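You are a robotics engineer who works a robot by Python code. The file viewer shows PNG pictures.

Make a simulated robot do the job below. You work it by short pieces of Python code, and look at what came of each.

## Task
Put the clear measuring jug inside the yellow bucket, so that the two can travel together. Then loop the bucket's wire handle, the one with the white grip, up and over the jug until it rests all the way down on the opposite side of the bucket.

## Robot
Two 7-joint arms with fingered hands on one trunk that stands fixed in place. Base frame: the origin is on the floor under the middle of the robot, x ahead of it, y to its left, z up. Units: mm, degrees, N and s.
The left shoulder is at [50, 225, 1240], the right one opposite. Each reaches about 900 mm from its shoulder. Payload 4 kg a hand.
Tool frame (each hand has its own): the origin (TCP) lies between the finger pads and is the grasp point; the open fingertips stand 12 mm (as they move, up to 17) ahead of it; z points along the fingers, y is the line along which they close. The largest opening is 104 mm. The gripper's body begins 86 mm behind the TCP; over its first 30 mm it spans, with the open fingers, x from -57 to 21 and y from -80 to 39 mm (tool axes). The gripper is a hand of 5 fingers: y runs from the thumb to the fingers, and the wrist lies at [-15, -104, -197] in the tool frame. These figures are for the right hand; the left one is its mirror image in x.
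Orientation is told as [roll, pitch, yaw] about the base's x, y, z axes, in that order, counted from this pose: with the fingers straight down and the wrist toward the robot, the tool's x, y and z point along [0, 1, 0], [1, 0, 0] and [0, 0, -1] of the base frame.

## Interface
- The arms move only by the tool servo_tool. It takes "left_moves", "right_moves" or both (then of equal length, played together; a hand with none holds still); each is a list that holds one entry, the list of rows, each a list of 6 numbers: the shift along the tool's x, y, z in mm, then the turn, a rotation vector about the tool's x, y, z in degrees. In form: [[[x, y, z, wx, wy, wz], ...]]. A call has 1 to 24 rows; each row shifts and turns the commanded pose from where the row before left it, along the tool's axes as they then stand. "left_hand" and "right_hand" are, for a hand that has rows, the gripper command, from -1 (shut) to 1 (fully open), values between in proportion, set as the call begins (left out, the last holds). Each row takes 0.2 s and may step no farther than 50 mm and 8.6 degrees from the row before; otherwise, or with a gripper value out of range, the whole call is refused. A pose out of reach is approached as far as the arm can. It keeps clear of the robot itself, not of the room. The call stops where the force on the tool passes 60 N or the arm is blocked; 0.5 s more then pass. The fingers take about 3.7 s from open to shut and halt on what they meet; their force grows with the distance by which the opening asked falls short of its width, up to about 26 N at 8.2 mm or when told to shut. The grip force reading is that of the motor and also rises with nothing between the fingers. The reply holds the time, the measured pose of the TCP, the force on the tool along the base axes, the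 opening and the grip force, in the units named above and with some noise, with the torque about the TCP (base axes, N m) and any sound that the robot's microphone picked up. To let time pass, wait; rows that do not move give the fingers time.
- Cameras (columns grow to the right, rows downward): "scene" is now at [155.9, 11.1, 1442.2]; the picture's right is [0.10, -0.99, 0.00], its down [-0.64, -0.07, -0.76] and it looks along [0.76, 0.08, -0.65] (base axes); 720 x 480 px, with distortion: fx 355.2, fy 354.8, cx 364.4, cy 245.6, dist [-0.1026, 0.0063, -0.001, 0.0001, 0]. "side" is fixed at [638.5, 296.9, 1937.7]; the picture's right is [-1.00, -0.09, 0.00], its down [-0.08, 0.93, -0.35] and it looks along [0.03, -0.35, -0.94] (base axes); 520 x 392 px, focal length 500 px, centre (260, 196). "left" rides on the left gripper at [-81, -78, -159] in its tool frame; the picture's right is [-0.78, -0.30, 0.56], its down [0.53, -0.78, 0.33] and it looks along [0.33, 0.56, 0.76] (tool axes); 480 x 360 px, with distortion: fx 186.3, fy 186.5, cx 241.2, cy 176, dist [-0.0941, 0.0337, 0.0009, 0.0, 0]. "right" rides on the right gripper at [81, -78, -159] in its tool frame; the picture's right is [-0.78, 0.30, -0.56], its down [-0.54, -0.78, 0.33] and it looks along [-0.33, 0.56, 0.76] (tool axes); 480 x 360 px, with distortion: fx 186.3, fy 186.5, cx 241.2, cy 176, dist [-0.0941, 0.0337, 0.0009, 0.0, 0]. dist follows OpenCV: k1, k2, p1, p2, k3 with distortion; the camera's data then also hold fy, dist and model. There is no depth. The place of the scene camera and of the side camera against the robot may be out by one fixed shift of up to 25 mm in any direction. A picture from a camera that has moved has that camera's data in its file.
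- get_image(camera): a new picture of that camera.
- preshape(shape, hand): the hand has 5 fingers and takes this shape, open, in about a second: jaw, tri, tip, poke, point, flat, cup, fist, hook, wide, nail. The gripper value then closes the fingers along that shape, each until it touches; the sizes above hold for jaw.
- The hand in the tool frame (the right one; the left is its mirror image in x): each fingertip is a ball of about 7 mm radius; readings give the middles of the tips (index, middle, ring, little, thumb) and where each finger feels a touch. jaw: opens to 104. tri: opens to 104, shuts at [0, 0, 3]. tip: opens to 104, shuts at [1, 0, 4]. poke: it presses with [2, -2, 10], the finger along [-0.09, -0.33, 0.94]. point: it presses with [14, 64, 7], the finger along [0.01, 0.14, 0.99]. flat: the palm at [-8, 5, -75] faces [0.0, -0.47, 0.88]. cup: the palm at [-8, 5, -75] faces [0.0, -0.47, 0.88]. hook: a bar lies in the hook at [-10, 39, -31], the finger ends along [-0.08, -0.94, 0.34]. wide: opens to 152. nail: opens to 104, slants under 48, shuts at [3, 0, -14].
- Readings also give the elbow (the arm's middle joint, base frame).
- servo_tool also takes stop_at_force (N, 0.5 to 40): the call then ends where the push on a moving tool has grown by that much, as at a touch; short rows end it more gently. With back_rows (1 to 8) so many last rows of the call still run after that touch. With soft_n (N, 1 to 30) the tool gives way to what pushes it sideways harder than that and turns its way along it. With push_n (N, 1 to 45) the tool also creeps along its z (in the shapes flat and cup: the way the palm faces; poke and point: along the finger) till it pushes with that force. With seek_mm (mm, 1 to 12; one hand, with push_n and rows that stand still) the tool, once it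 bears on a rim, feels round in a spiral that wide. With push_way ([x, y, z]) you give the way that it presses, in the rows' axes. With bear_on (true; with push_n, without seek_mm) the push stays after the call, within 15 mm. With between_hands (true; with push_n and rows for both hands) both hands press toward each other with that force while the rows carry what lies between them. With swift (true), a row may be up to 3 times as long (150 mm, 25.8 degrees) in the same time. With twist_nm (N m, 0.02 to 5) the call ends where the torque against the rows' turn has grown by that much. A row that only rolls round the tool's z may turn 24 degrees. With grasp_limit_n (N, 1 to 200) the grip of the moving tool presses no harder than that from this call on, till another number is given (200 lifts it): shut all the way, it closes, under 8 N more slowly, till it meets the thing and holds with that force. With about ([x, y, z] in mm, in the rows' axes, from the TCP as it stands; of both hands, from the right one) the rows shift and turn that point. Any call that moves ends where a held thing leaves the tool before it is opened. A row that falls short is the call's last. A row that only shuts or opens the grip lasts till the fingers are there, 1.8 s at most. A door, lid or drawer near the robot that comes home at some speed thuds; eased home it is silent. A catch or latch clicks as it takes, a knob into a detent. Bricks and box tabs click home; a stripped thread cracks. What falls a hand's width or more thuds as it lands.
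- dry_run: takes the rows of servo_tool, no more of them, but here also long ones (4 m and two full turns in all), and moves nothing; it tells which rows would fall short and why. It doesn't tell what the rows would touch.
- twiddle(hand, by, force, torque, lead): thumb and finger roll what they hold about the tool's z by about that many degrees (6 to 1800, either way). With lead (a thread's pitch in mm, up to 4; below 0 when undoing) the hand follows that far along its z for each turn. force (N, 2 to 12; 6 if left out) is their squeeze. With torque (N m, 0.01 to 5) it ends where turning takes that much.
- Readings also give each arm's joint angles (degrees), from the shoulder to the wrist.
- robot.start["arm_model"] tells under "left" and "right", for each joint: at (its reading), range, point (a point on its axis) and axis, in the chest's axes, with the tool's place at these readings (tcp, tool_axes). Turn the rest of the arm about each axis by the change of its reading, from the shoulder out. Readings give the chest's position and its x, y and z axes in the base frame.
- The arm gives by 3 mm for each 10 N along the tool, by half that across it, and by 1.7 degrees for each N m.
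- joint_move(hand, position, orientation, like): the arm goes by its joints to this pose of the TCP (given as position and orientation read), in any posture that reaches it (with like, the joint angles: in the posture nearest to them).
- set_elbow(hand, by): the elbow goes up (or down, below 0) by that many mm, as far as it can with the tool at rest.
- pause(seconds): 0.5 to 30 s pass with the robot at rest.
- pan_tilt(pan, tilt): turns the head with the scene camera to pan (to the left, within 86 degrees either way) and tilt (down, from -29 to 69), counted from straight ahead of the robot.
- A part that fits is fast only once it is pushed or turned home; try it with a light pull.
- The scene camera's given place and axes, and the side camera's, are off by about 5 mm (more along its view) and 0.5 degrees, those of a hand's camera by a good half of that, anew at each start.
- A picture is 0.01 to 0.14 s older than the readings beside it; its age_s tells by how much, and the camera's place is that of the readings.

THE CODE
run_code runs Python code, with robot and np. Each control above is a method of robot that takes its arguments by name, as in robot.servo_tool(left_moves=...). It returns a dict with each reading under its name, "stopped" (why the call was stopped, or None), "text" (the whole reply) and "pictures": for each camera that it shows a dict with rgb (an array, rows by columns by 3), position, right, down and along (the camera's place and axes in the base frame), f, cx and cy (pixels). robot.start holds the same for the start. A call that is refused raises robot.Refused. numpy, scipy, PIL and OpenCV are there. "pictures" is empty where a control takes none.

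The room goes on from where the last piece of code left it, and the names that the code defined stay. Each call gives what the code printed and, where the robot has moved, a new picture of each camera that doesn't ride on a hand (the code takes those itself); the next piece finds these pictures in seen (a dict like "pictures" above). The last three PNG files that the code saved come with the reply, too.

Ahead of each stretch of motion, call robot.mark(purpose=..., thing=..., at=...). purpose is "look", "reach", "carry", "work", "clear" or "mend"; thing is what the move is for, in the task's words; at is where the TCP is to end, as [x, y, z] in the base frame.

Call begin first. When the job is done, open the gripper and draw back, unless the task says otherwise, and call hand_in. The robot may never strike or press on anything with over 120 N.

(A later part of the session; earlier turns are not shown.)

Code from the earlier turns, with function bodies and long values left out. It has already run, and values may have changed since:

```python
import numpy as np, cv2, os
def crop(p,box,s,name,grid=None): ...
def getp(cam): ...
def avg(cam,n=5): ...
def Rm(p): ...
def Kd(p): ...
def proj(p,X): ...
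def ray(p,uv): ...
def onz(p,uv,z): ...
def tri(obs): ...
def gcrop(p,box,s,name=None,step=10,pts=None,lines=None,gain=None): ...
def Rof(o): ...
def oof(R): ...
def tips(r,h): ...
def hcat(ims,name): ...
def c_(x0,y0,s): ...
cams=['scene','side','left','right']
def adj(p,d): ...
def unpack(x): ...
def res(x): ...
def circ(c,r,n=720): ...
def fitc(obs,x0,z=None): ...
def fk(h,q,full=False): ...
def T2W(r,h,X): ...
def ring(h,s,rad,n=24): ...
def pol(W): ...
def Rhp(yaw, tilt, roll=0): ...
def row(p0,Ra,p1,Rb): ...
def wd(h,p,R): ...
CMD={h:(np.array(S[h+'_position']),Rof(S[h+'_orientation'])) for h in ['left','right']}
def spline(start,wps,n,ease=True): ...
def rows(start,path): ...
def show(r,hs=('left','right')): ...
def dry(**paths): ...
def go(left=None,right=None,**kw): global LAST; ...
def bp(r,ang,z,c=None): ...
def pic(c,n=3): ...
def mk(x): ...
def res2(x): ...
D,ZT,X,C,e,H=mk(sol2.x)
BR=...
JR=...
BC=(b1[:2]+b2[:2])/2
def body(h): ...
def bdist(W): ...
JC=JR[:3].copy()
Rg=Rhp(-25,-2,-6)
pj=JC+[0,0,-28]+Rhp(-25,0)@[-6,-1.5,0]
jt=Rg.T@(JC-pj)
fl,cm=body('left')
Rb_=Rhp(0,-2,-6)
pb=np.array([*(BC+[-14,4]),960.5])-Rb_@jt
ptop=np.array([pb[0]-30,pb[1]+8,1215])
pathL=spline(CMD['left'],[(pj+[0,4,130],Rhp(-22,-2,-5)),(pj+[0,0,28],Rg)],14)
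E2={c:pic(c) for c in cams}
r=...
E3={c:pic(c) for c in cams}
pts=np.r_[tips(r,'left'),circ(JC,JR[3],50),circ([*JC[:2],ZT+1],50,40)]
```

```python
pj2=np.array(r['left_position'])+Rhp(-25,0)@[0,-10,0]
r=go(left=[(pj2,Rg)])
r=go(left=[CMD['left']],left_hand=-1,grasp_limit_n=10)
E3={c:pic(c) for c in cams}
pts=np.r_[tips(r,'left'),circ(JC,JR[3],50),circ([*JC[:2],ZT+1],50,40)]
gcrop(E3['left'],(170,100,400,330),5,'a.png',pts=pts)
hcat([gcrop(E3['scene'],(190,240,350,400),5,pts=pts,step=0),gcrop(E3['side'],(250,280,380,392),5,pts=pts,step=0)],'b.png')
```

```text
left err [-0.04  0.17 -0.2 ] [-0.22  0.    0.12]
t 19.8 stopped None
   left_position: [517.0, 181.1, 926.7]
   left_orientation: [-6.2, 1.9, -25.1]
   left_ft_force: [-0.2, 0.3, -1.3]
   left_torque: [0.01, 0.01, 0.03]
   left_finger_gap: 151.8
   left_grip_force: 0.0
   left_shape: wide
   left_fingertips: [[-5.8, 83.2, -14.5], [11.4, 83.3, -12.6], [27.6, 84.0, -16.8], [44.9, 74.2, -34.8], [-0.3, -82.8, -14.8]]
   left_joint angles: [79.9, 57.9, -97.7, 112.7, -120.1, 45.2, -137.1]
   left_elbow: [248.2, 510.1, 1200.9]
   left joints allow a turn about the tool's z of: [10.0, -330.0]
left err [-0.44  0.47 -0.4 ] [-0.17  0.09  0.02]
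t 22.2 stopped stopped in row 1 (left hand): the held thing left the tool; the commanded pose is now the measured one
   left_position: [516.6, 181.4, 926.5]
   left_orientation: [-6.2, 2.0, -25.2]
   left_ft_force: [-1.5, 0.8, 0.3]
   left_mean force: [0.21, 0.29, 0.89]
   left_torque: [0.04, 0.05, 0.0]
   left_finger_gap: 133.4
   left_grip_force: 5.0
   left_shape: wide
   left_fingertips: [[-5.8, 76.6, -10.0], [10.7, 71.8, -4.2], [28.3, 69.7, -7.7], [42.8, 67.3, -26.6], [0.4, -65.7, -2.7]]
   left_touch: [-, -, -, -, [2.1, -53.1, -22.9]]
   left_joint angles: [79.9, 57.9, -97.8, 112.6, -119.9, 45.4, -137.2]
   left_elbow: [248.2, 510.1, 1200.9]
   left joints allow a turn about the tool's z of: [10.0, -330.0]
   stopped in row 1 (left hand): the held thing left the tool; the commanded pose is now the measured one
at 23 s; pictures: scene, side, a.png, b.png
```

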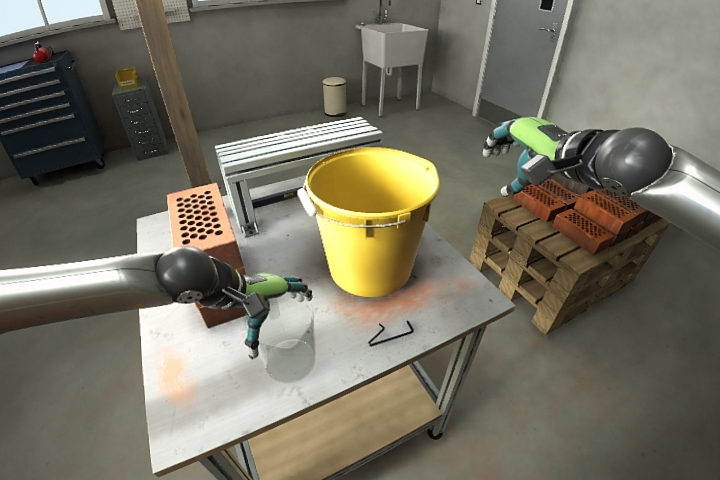

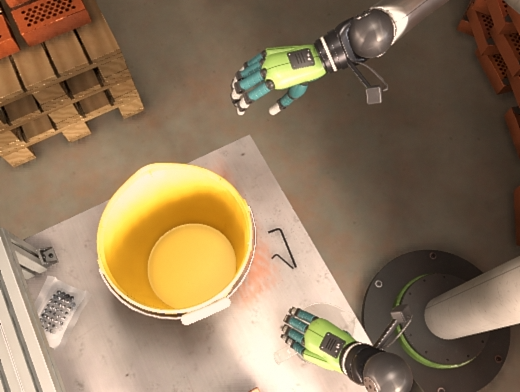

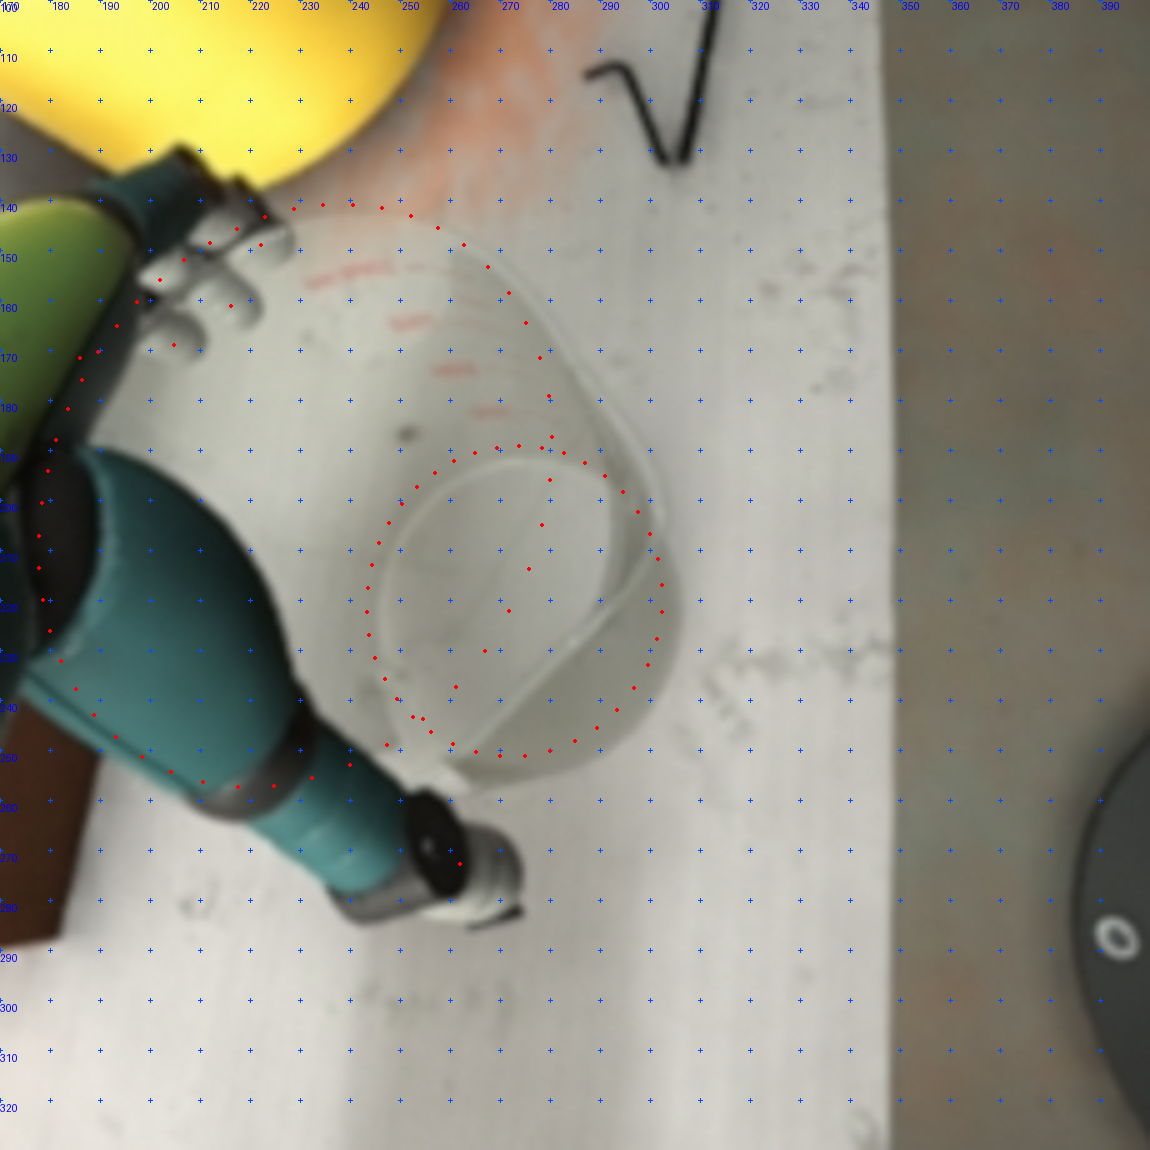

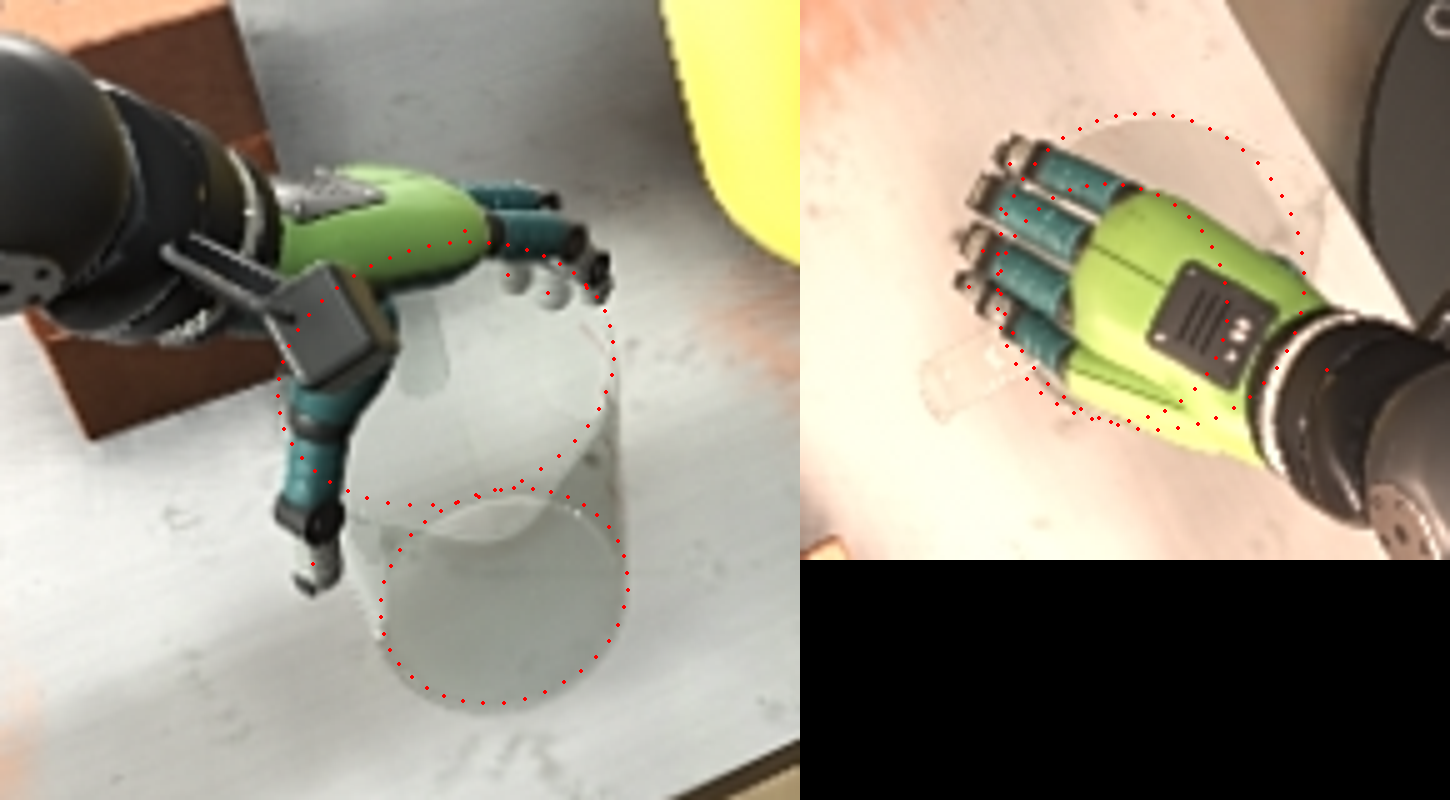

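```python
r=go(left=[CMD['left']]*3,left_hand=-1,grasp_limit_n=10)
E3={c:pic(c) for c in ['left','scene','side']}
pts=np.r_[tips(r,'left'),circ(JC,JR[3],50),circ([*JC[:2],ZT+1],50,40)]
gcrop(E3['left'],(170,100,400,330),5,'a.png',pts=pts)
```

```text
left err [-0.1  0.   0.3] [0. 0. 0.]
t 23.3 stopped None
   left_position: [516.5, 181.4, 926.8]
   left_orientation: [-6.2, 2.0, -25.2]
   left_ft_force: [-1.2, 0.6, 1.7]
   left_mean force: [-0.67, 0.47, 0.7]
   left_torque: [0.03, 0.04, 0.0]
   left_finger_gap: 133.3
   left_grip_force: 5.1
   left_shape: wide
   left_fingertips: [[-5.8, 76.6, -10.0], [10.7, 71.8, -4.2], [27.5, 70.8, -7.4], [42.8, 67.3, -26.6], [-0.4, -65.4, -1.5]]
   left_touch: [-, -, -, -, [2.0, -52.0, -22.3]]
   left_joint angles: [79.9, 57.9, -97.7, 112.7, -119.9, 45.4, -137.2]
   left_elbow: [248.2, 510.1, 1200.9]
   left joints allow a turn about the tool's z of: [10.0, -330.0]
at 23 s; pictures: scene, side, a.png
```

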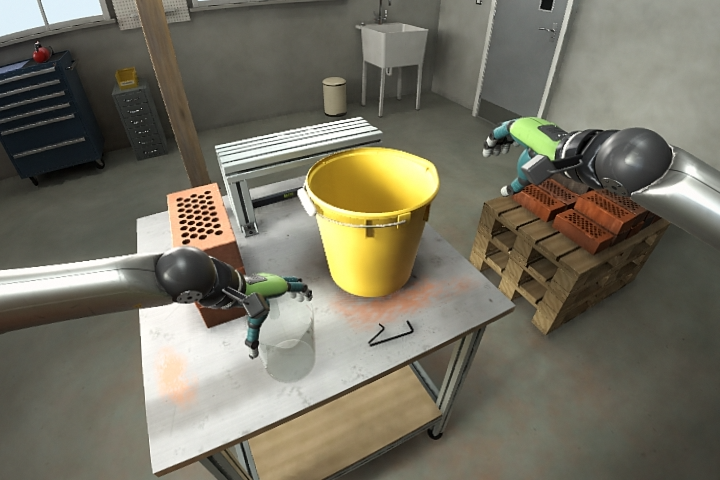

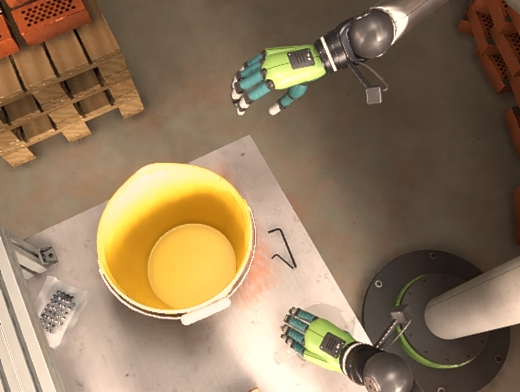

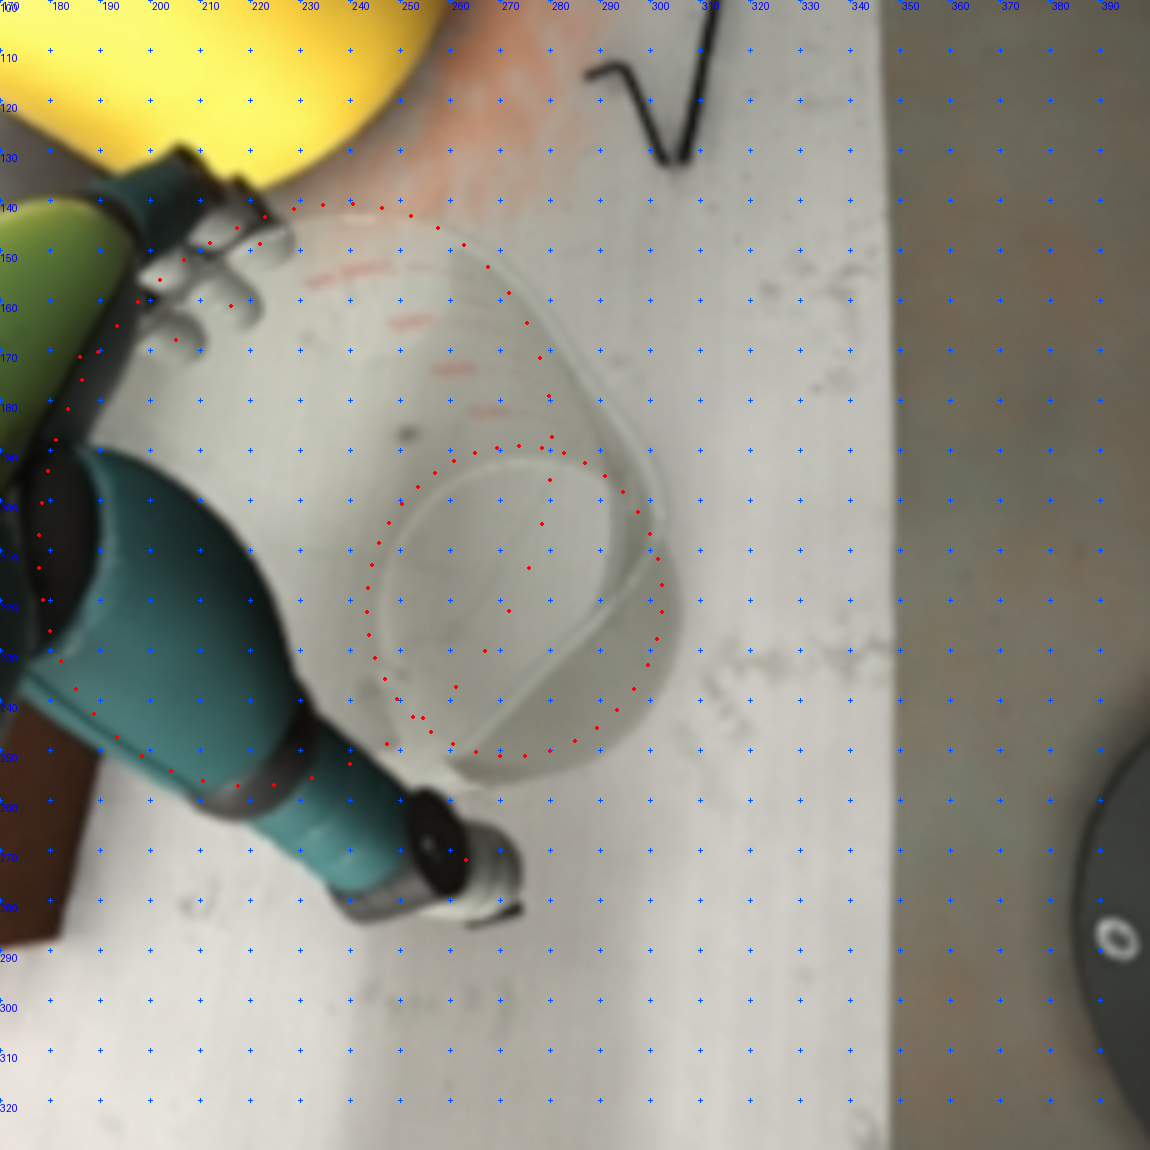

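```python
r=go(left=[CMD['left']]*3,left_hand=-1,grasp_limit_n=20)
E3={c:pic(c) for c in ['left','scene','side']}
pts=np.r_[tips(r,'left'),circ(JC,JR[3],50),circ([*JC[:2],ZT+1],50,40)]
gcrop(E3['left'],(170,100,400,330),5,'a.png',pts=pts)
```

```text
left err [-0.1  0.   0.3] [0. 0. 0.]
t 24.2 stopped None
   left_position: [516.5, 181.4, 926.8]
   left_orientation: [-6.2, 2.0, -25.2]
   left_ft_force: [-1.3, 0.8, 0.9]
   left_mean force: [-0.54, 0.35, 1.04]
   left_torque: [0.01, 0.02, 0.01]
   left_finger_gap: 133.3
   left_grip_force: 5.2
   left_shape: wide
   left_fingertips: [[-5.8, 76.6, -10.0], [10.7, 71.8, -4.2], [27.5, 70.8, -7.4], [42.8, 67.3, -26.6], [-0.4, -65.4, -1.5]]
   left_touch: [-, -, -, -, [2.6, -51.8, -21.8]]
   left_joint angles: [79.9, 57.9, -97.7, 112.7, -119.9, 45.4, -137.2]
   left_elbow: [248.2, 510.1, 1200.9]
   left joints allow a turn about the tool's z of: [10.0, -330.0]
at 24 s; pictures: scene, side, a.png
```

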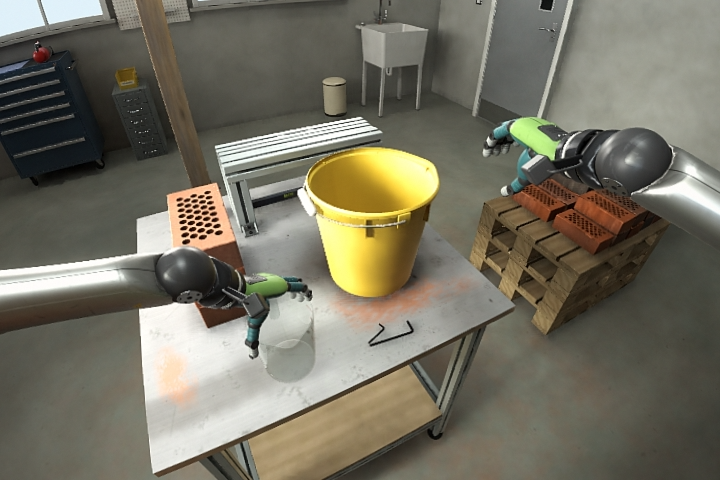

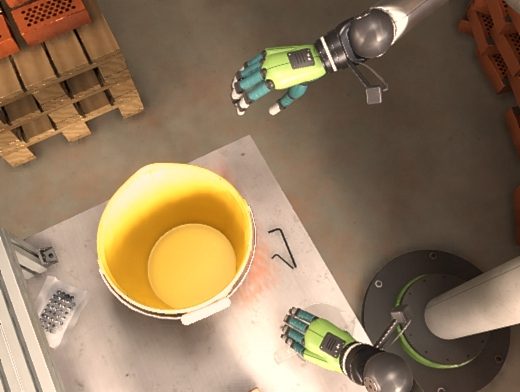

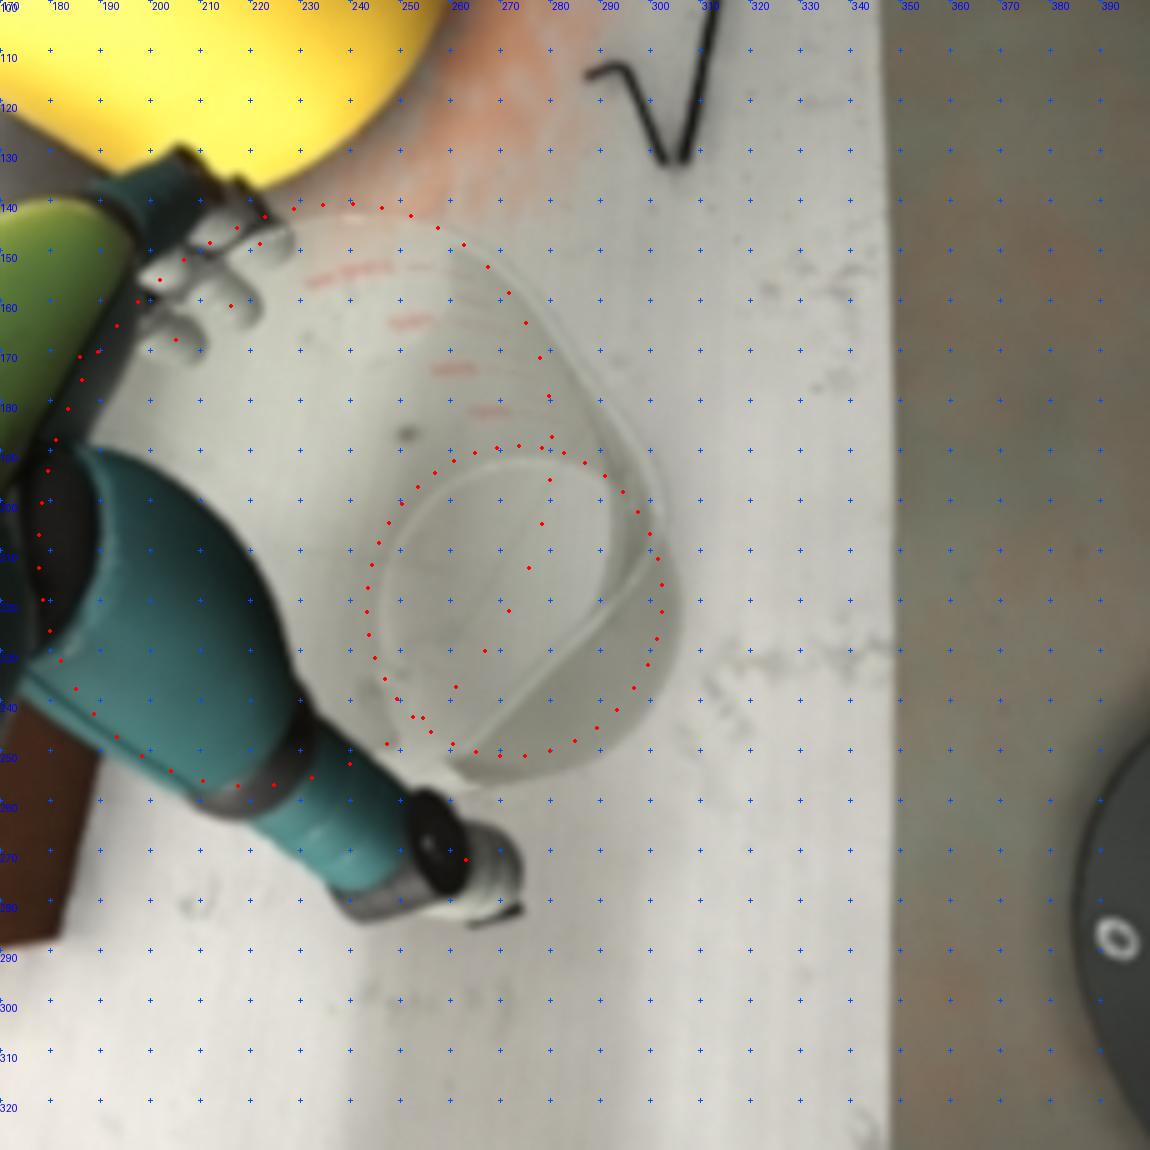

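```python
pj3=np.array(r['left_position'])+Rhp(-25,0)@[-1,4,-8]
robot.mark(purpose="mend",thing="clear measuring jug",at=[round(float(v)) for v in pj3])
r=go(left=[CMD['left']]+spline(CMD['left'],[(pj3,Rg)],2),left_hand=0.9)
robot.mark(purpose="reach",thing="clear measuring jug",at=[round(float(v)) for v in pj3])
r=go(left=[CMD['left']]*2,left_hand=-1,grasp_limit_n=20)
E3={c:pic(c) for c in ['left','scene','side']}
pts=np.r_[tips(r,'left'),circ(JC,JR[3],50),circ([*JC[:2],ZT+1],50,40)]
gcrop(E3['left'],(170,100,400,330),5,'a.png',pts=pts)
```

```text
left err [ 0.5 -2.4 -0.4] [-0.26  0.14  0.22]
t 25.7 stopped None
   left_position: [520.2, 176.4, 934.4]
   left_orientation: [-6.3, 2.0, -25.0]
   left_ft_force: [0.5, -0.7, -0.2]
   left_torque: [0.01, -0.02, -0.02]
   left_finger_gap: 145.1
   left_grip_force: 0.0
   left_shape: wide
   left_fingertips: [[-6.3, 77.0, -11.4], [10.8, 78.5, -10.7], [27.5, 79.3, -13.8], [44.8, 75.1, -33.7], [1.2, -79.8, -12.1]]
   left_joint angles: [80.7, 57.4, -97.3, 112.5, -118.9, 46.2, -137.5]
   left_elbow: [251.6, 510.6, 1202.8]
   left joints allow a turn about the tool's z of: [10.0, -330.0]
left err [ 0.3 -1.5  0.6] [-0.31  0.05  0.22]
t 27.9 stopped None
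   left_position: [520.0, 177.3, 935.4]
   left_orientation: [-6.3, 1.9, -25.0]
   left_ft_force: [-1.2, 1.2, 2.5]
   left_mean force: [-0.25, -0.02, 0.82]
   left_torque: [-0.02, -0.06, 0.0]
   left_finger_gap: 115.5
   left_grip_force: 19.7
   left_shape: wide
   left_fingertips: [[-6.3, 67.0, -2.6], [11.0, 63.8, 3.5], [28.6, 60.0, -0.8], [41.3, 55.0, -18.2], [-2.1, -62.8, -1.8]]
   left_touch: [[-7.1, 60.1, -16.4], [11.1, 58.9, 1.6], [26.0, 55.5, -20.2], [39.2, 47.4, -20.6], [-2.1, -57.0, -13.1]]
   left_joint angles: [80.8, 57.5, -97.2, 112.5, -118.8, 46.2, -137.6]
   left_elbow: [252.0, 506.2, 1203.9]
   left joints allow a turn about the tool's z of: [10.0, -330.0]
at 28 s; pictures: scene, side, a.png
```

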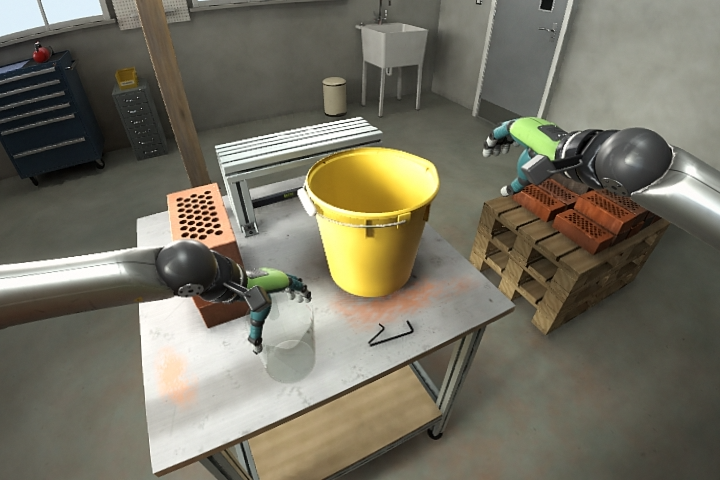

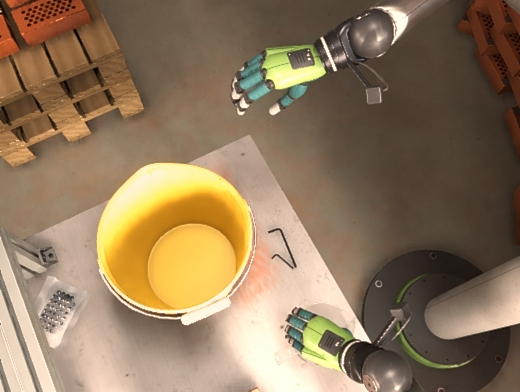

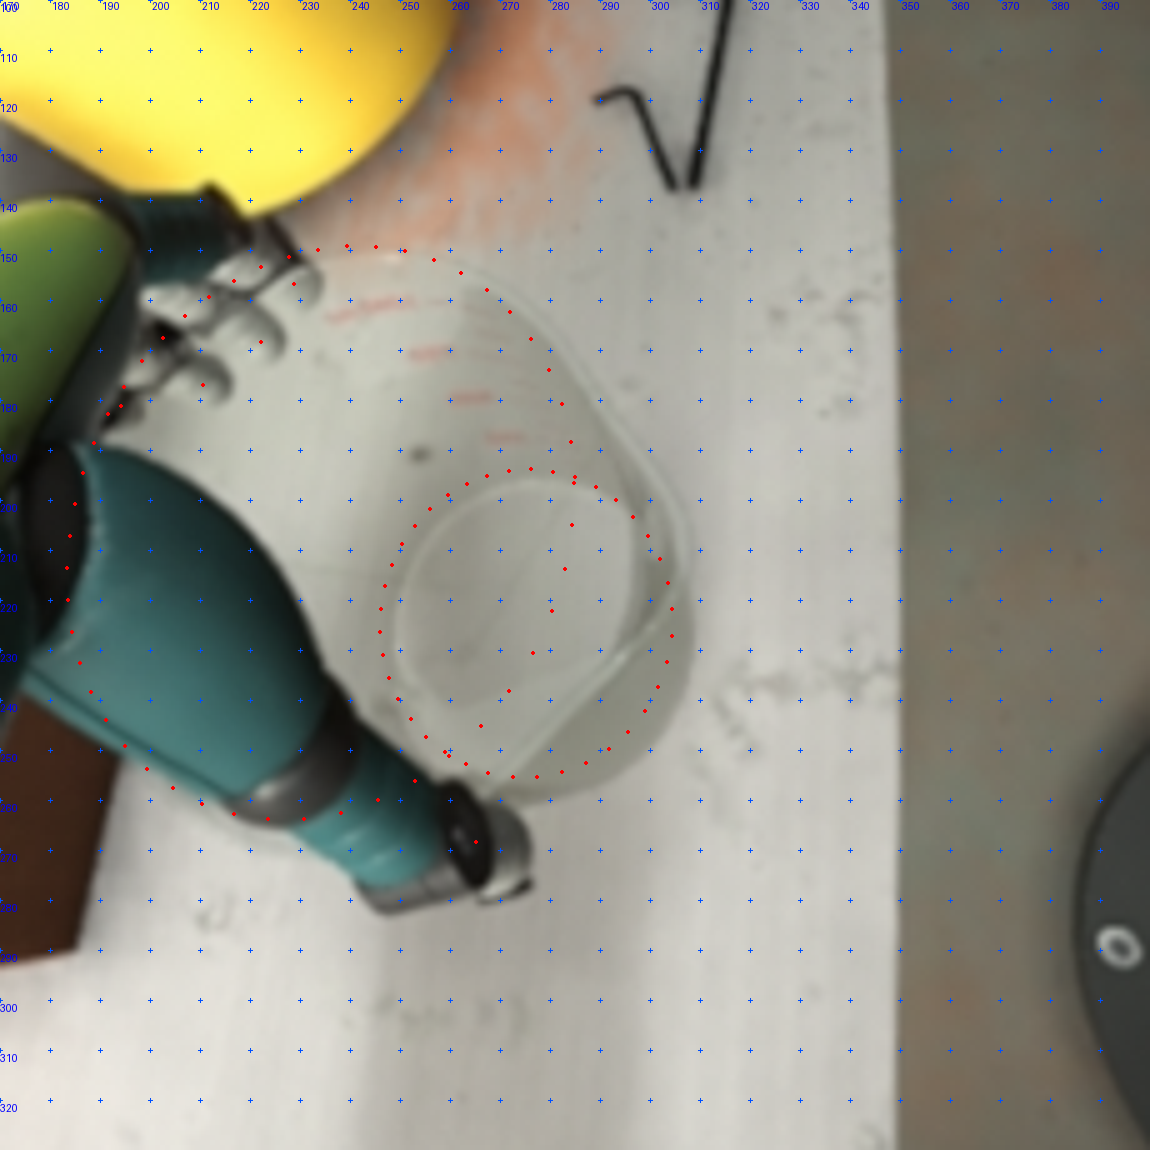

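```python
jt=np.array([3,1.5,-16.]); pb=np.array([*(BC+[-14,4]),960.5])-Rb_@jt; print(pb)
p0=CMD['left'][0]
path=spline(CMD['left'],[(p0+[1,0,110],Rg),(np.array([555,162,1180.]),Rhp(-21,-2,-6)),(np.array([630,124,1229.]),Rhp(-14,-2,-6)),(np.array([730,68,1232.]),Rhp(-5,-2,-6)),(np.array([777,47,1192.]),Rb_),(np.array([pb[0]-2,pb[1],1105]),Rb_),(pb+[0,0,24],Rb_)],24)
jp=np.r_[circ([0,0,0],59,24),circ([0,0,-146],51,24),circ([0,0,-73],55,24),[[87,52,-10],[87,52,-100],[-62,-37,0]]]@Rg+jt
for p,R in path: print(p,'jug',bdist(p+jp@R.T).min().round(),'fl',bdist(p+fl@R.T).min().round(),'cam',bdist(p+cm@R.T).min().round(),round(wd('left',p,R)))
a=robot.dry_run(left_moves=[rows(CMD['left'],path)]); print(a['text']); m=np.array(rows(CMD['left'],path)); print(np.linalg.norm(m[:,:3],axis=1).max())
if 'every row is in reach' in a['text'] and np.linalg.norm(m[:,:3],axis=1).max()<50 and min(bdist(p+jp@R.T).min() for p,R in path)>12:
    robot.mark(purpose="carry",thing="clear measuring jug",at=[round(float(v)) for v in pb])
    r=go(left=path)
    E4={c:pic(c) for c in cams}
    pts=np.r_[T2W(r,'left',jp),circ([*BC,BR[2]],BR[3],90),circ([*BC,814.5],100.4,60)]
    gcrop(E4['left'],(60,20,460,360),3,'a.png',pts=pts,step=0)
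    hcat([gcrop(E4['right'],(0,60,240,300),3,pts=circ([*BC,BR[2]],BR[3],90),step=0),gcrop(E4['side'],(80,150,290,335),4,pts=pts,step=0)],'b.png')
```

```text
[795.54  42.95 944.96]
[519.71 178.8  945.21] jug 128.0 fl 203.0 cam 243.0 409
[519.76 178.8  960.42] jug 126.0 fl 205.0 cam 247.0 406
[519.88 178.8  980.25] jug 123.0 fl 210.0 cam 253.0 402
[ 520.12  178.8  1004.4 ] jug 120.0 fl 217.0 cam 263.0 400
[ 520.5   178.8  1032.48] jug 116.0 fl 229.0 cam 276.0 398
[ 521.87  178.36 1064.73] jug 114.0 fl 245.0 cam 292.0 399
[ 527.74  175.55 1102.48] jug 112.0 fl 264.0 cam 311.0 408
[ 538.35  170.28 1141.75] jug 100.0 fl 284.0 cam 329.0 424
[ 552.79  163.09 1176.1 ] jug 88.0 fl 302.0 cam 344.0 446
[ 577.59  150.79 1204.63] jug 59.0 fl 310.0 cam 350.0 475
[ 616.04  131.3  1226.24] jug 31.0 fl 305.0 cam 348.0 516
[ 654.33  110.47 1230.28] jug 28.0 fl 290.0 cam 335.0 553
[ 694.68   87.05 1231.59] jug 29.0 fl 278.0 cam 323.0 592
[ 731.91   67.07 1231.9 ] jug 30.0 fl 272.0 cam 318.0 628
[ 766.84   50.89 1208.15] jug 39.0 fl 248.0 cam 292.0 656
[ 782.96   45.41 1174.35] jug 44.0 fl 216.0 cam 258.0 665
[ 790.93   43.44 1135.27] jug 34.0 fl 179.0 cam 219.0 666
[ 793.73   42.95 1098.67] jug 29.0 fl 145.0 cam 183.0 665
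[ 794.51   42.95 1066.73] jug 24.0 fl 115.0 cam 151.0 664
[ 795.02   42.95 1038.46] jug 21.0 fl 89.0 cam 123.0 664
[ 795.32   42.95 1014.27] jug 17.0 fl 69.0 cam 99.0 665
[795.47  42.95 994.47] jug 15.0 fl 55.0 cam 80.0 666
[795.53  42.95 979.32] jug 13.0 fl 46.0 cam 65.0 667
[795.54  42.95 968.96] jug 11.0 fl 39.0 cam 55.0 668
every row is in reach
left fingertips at the last pose, as now bent (base frame): [[862.0, 36.0, 970.0], [859.0, 52.0, 962.0], [855.0, 70.0, 963.0], [851.0, 85.0, 980.0], [732.0, 40.0, 972.0]]
48.21710192628336
at 28 s; pictures: scene, side
```

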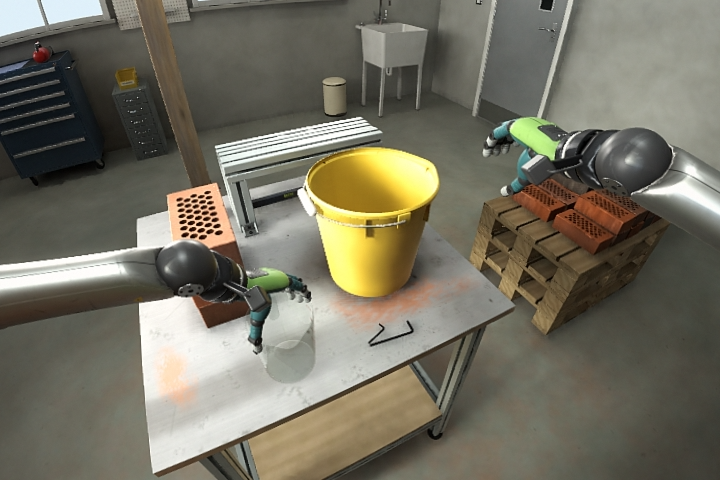

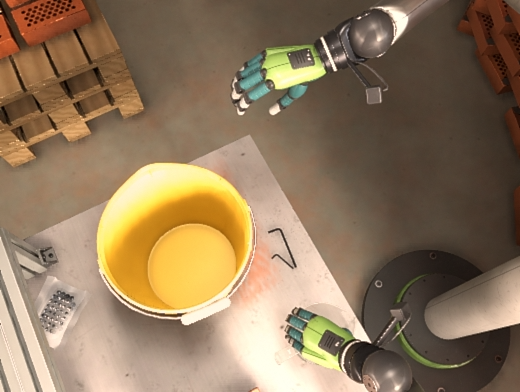

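```python
pb=np.array([*(BC+[-16,-4]),960.5])-Rb_@jt
path=spline(CMD['left'],[(p0+[1,0,110],Rg),(np.array([555,162,1180.]),Rhp(-21,-2,-6)),(np.array([630,122,1229.]),Rhp(-14,-2,-6)),(np.array([728,64,1231.]),Rhp(-5,-2,-6)),(np.array([775,41,1192.]),Rb_),(np.array([pb[0]-2,pb[1],1105]),Rb_),(pb+[0,0,20],Rb_)],24)
a=robot.dry_run(left_moves=[rows(CMD['left'],path)]); print(a['text']); m=np.array(rows(CMD['left'],path)); print(np.linalg.norm(m[:,:3],axis=1).max(),min(bdist(p+jp@R.T).min() for p,R in path),wd('left',pb,Rb_))
if 'every row is in reach' in a['text'] and np.linalg.norm(m[:,:3],axis=1).max()<50 and min(bdist(p+jp@R.T).min() for p,R in path)>12:
    robot.mark(purpose="carry",thing="clear measuring jug",at=[round(float(v)) for v in pb])
    r=go(left=path)
    E4={c:pic(c) for c in cams}
    pts=np.r_[T2W(r,'left',jp),circ([*BC,BR[2]],BR[3],90),circ([*BC,814.5],100.4,60)]
    gcrop(E4['left'],(60,20,460,360),3,'a.png',pts=pts,step=0)
    hcat([gcrop(E4['right'],(0,60,240,300),3,pts=circ([*BC,BR[2]],BR[3],90),step=0),gcrop(E4['side'],(80,150,290,335),4,pts=pts,step=0)],'b.png')
```

```text
every row is in reach
left fingertips at the last pose, as now bent (base frame): [[860.0, 28.0, 966.0], [857.0, 44.0, 958.0], [853.0, 62.0, 960.0], [849.0, 78.0, 976.0], [730.0, 32.0, 968.0]]
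48.46417693987947 18.749183751469165 671.1704581815873
left err [ 0.96 -2.45 -1.86] [-0.2   0.21  0.02]
t 33.1 stopped None
   left_position: [794.5, 32.5, 963.1]
   left_orientation: [-6.2, 2.2, -0.2]
   left_ft_force: [0.0, -0.1, -1.2]
   left_torque: [0.0, -0.03, -0.01]
   left_finger_gap: 112.4
   left_grip_force: 20.1
   left_shape: wide
   left_fingertips: [[-6.3, 67.0, -2.6], [11.0, 63.8, 3.5], [28.9, 61.0, 0.1], [43.2, 58.7, -21.0], [-0.7, -63.3, 0.0]]
   left_touch: [[-6.7, 60.9, -15.3], [11.2, 60.0, 3.1], [27.2, 56.3, -19.5], -, [-0.6, -56.5, -12.3]]
   left_joint angles: [83.9, 0.1, -93.4, 28.0, -104.2, 50.2, -144.1]
   left_elbow: [397.6, 204.9, 1199.9]
   left joints allow a turn about the tool's z of: [10.0, -20.0]
at 33 s; pictures: scene, side, a.png, b.png
```

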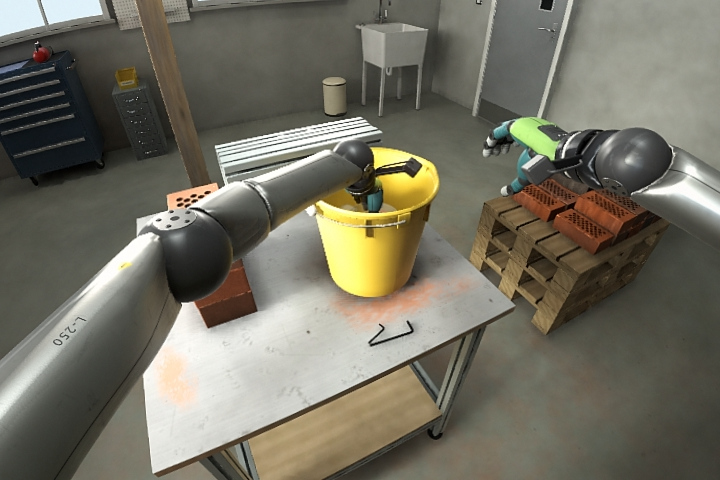

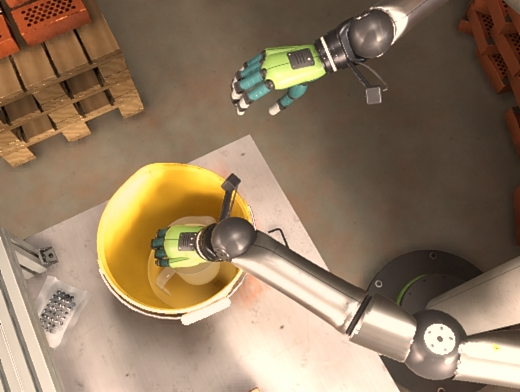

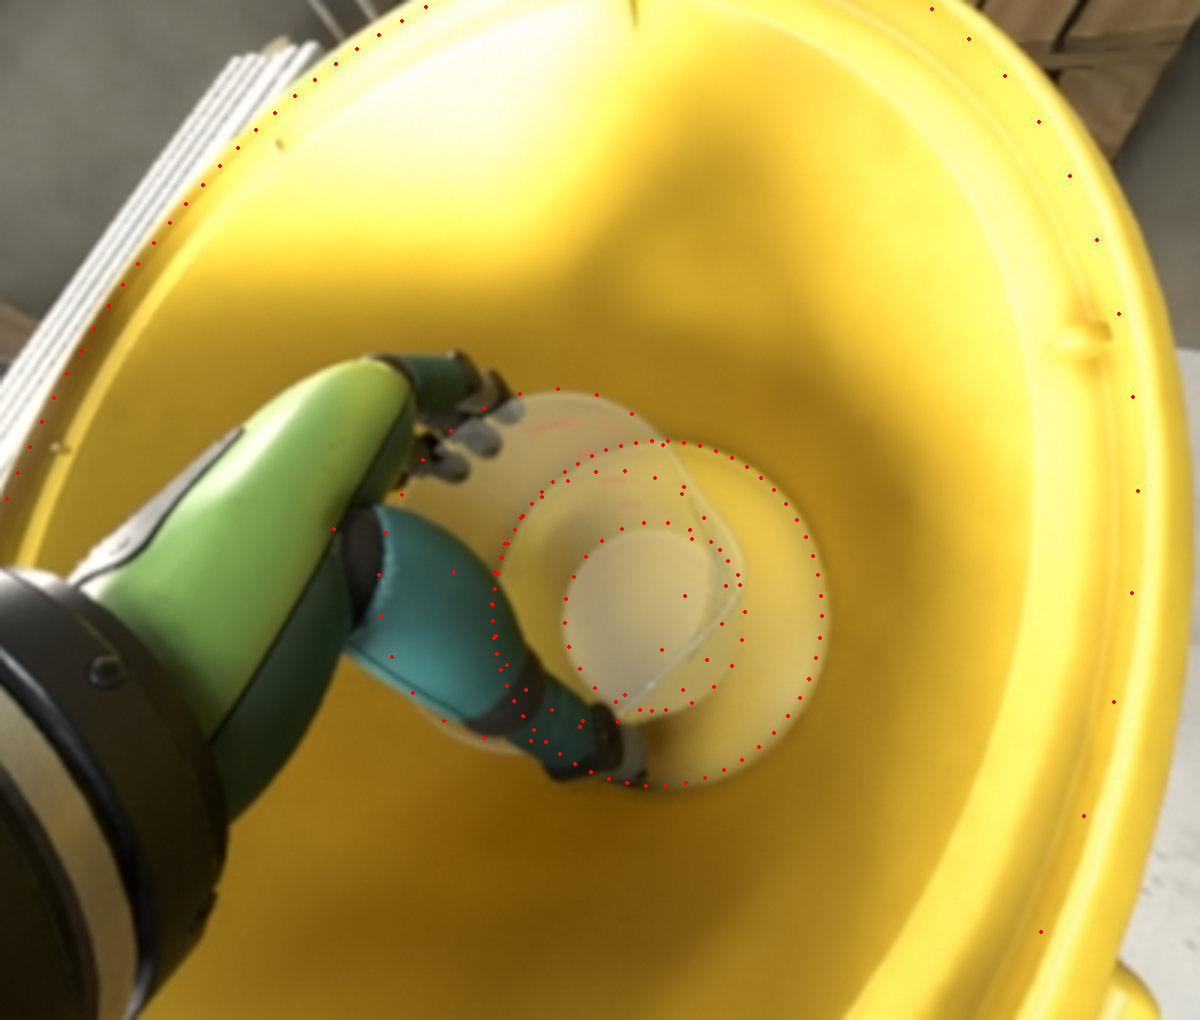

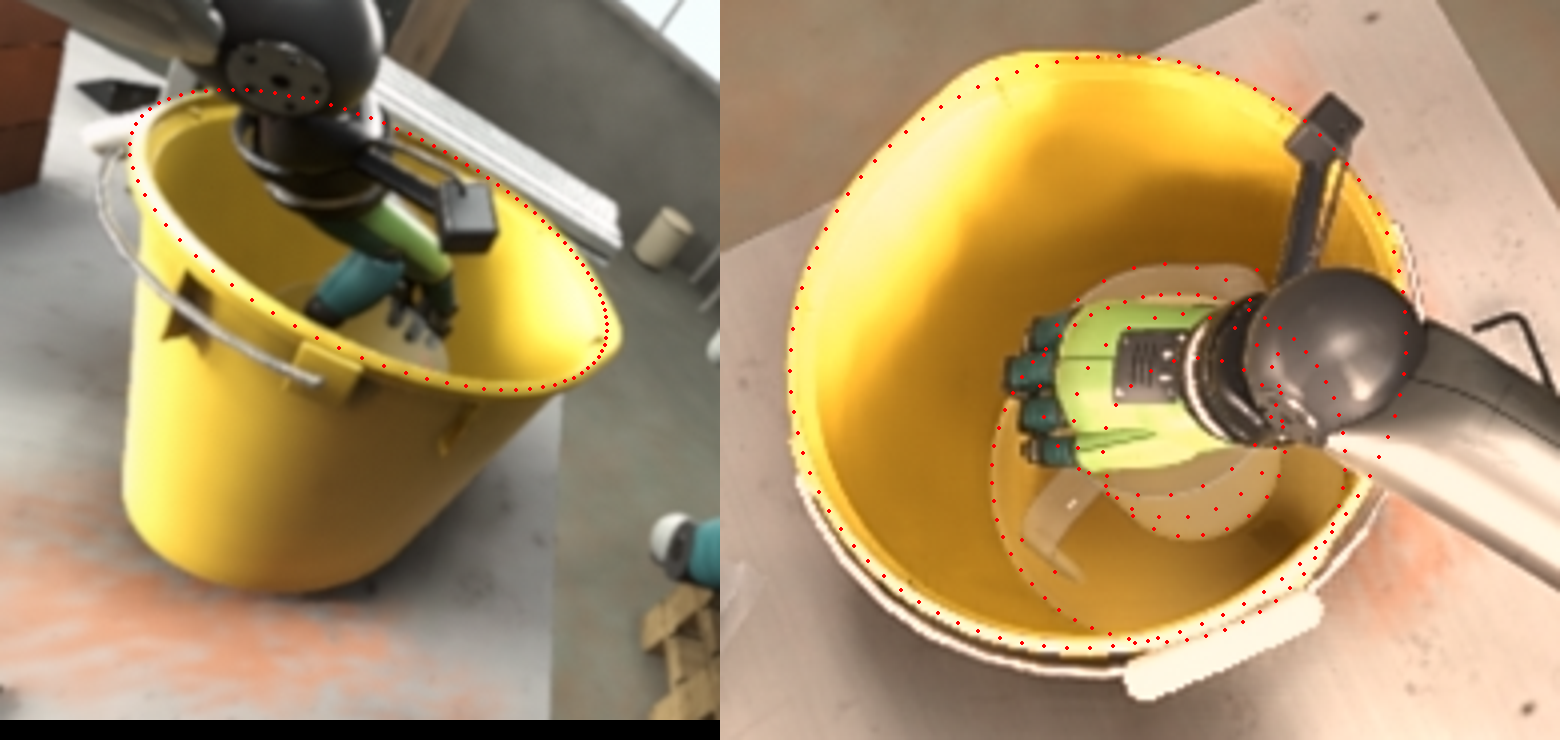

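```python
p0=CMD['left'][0]
r=go(left=[(p0-[0,0,d],Rb_) for d in [5,10,14,17,19.5,22,24.5,27,29]],stop_at_force=3)
E5={c:pic(c) for c in cams}
pts=np.r_[T2W(r,'left',jp[24:48]),circ([*BC,BR[2]],BR[3],90),circ([*BC,814.5],100.4,60)]
hcat([gcrop(E5['right'],(0,60,240,300),3,pts=circ([*BC,BR[2]],BR[3],90),step=0),gcrop(E5['left'],(160,120,360,300),4,pts=pts,step=0)],'b.png')
print(T2W(r,'left',jp[24:48])[:,2].min())
```

```text
left err [-0.24  0.55  4.64] [-0.3   0.11  0.12]
t 35.5 stopped stopped in row 9 (left hand): the force on the tool changed by as much as was asked; the commanded pose now lies on the row's line, as far along as the tool got
   left_position: [793.3, 35.5, 940.6]
   left_orientation: [-6.3, 2.1, -0.1]
   left_ft_force: [-0.9, -0.6, 1.6]
   left_torque: [-0.06, 0.0, 0.02]
   left_finger_gap: 113.0
   left_grip_force: 19.5
   left_shape: wide
   left_fingertips: [[-6.3, 67.0, -2.6], [11.0, 63.8, 3.5], [27.6, 60.7, -0.2], [43.2, 58.7, -21.0], [-0.7, -63.3, 0.0]]
   left_touch: [[-6.4, 60.1, -15.1], [11.2, 59.9, 2.7], [25.5, 57.3, -19.5], -, [-1.2, -56.8, -12.2]]
   left_joint angles: [81.9, -0.8, -93.6, 25.7, -104.2, 48.0, -145.1]
   left_elbow: [396.5, 201.6, 1187.4]
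   left joints allow a turn about the tool's z of: [10.0, -20.0]
   stopped in row 9 (left hand): the force on the tool changed by as much as was asked; the commanded pose now lies on the row's line, as far along as the tool got
809.8297579093462
at 35 s; pictures: scene, side, b.png
```

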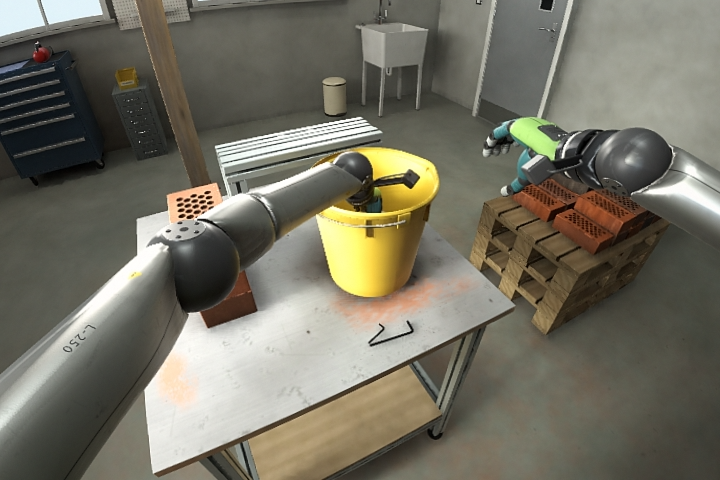

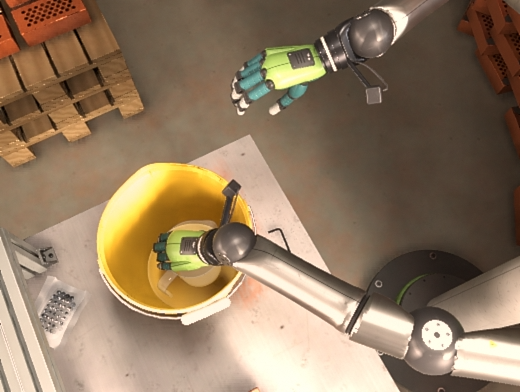

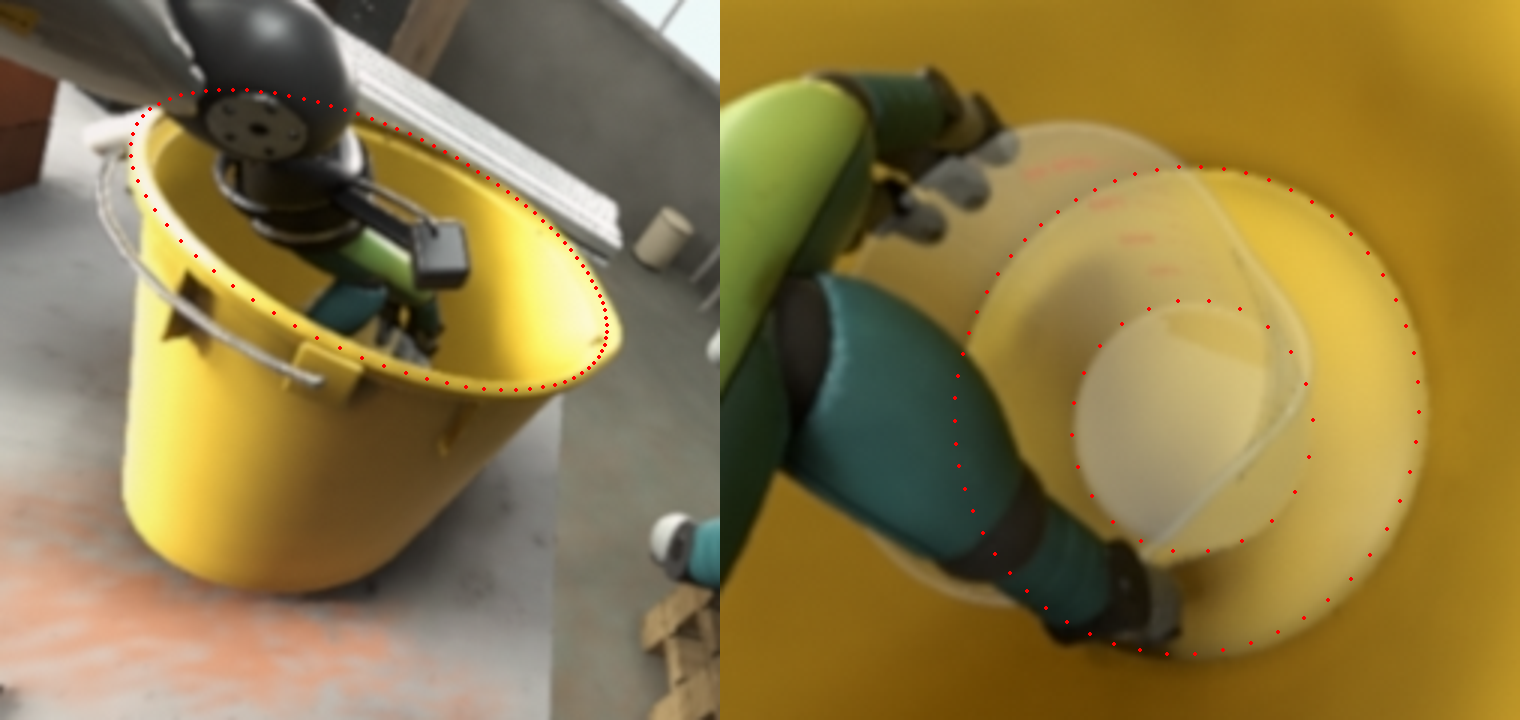

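```python
p0=CMD['left'][0]
park=np.array([560,390,1270.])
path=[CMD['left']]*4+spline(CMD['left'],[(p0+[0,0,45],Rb_),(p0+[-2,4,150],Rb_),(np.array([740,130,1190.]),Rhp(-3,0,-4)),(park,Rhp(-15,5,0))],19)
a=robot.dry_run(left_moves=[rows(CMD['left'],path)]); print(a['text']); m=np.array(rows(CMD['left'],path)); print(np.linalg.norm(m[:,:3],axis=1).max())
tw=np.array([[0,-77,-10],[-6,76,-8],[28,76,-10],[44,72,-30]])
print(min(bdist(p+tw@R.T).min()-9 for p,R in path))
if 'every row is in reach' in a['text'] and np.linalg.norm(m[:,:3],axis=1).max()<50:
    robot.mark(purpose="clear",thing="clear measuring jug",at=[round(float(v)) for v in park])
    r=go(left=path,left_hand=0.8)
    E6={c:pic(c) for c in cams}
    pts=np.r_[circ([*BC,BR[2]],BR[3],90),circ([*BC,814.5],100.4,60)]
    gcrop(E6['side'],(80,155,260,335),7,'a.png',pts=pts)
    gcrop(E6['scene'],(290,130,450,240),9,'b.png')
    gcrop(E6['left'],(0,0,480,360),3,'c.png',step=0)
```

```text
every row is in reach
left fingertips at the last pose, as now bent (base frame): [[622.0, 364.0, 1279.0], [624.0, 381.0, 1273.0], [625.0, 397.0, 1276.0], [626.0, 413.0, 1296.0], [499.0, 402.0, 1265.0]]
49.56936901557727
13.866413666328231
left err [-1.3 -3.5 -1.6] [ 0.51 -0.03 -0.06]
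t 41.4 stopped None
   left_position: [558.7, 386.5, 1268.4]
   left_orientation: [0.5, -4.9, -15.1]
   left_ft_force: [0.2, 0.5, 0.2]
   left_torque: [-0.01, 0.01, -0.01]
   left_finger_gap: 137.4
   left_grip_force: 0.1
   left_shape: wide
   left_fingertips: [[-6.1, 74.9, -8.7], [10.2, 74.7, -6.6], [26.2, 76.2, -9.9], [44.0, 71.6, -31.1], [-0.2, -75.8, -8.3]]
   left_joint angles: [110.8, 69.3, -79.9, 93.3, -88.5, 77.8, -169.3]
   left_elbow: [182.9, 545.1, 1293.3]
   left joints allow a turn about the tool's z of: [0.0, -150.0]
at 41 s; pictures: scene, side, a.png, b.png, c.png
```

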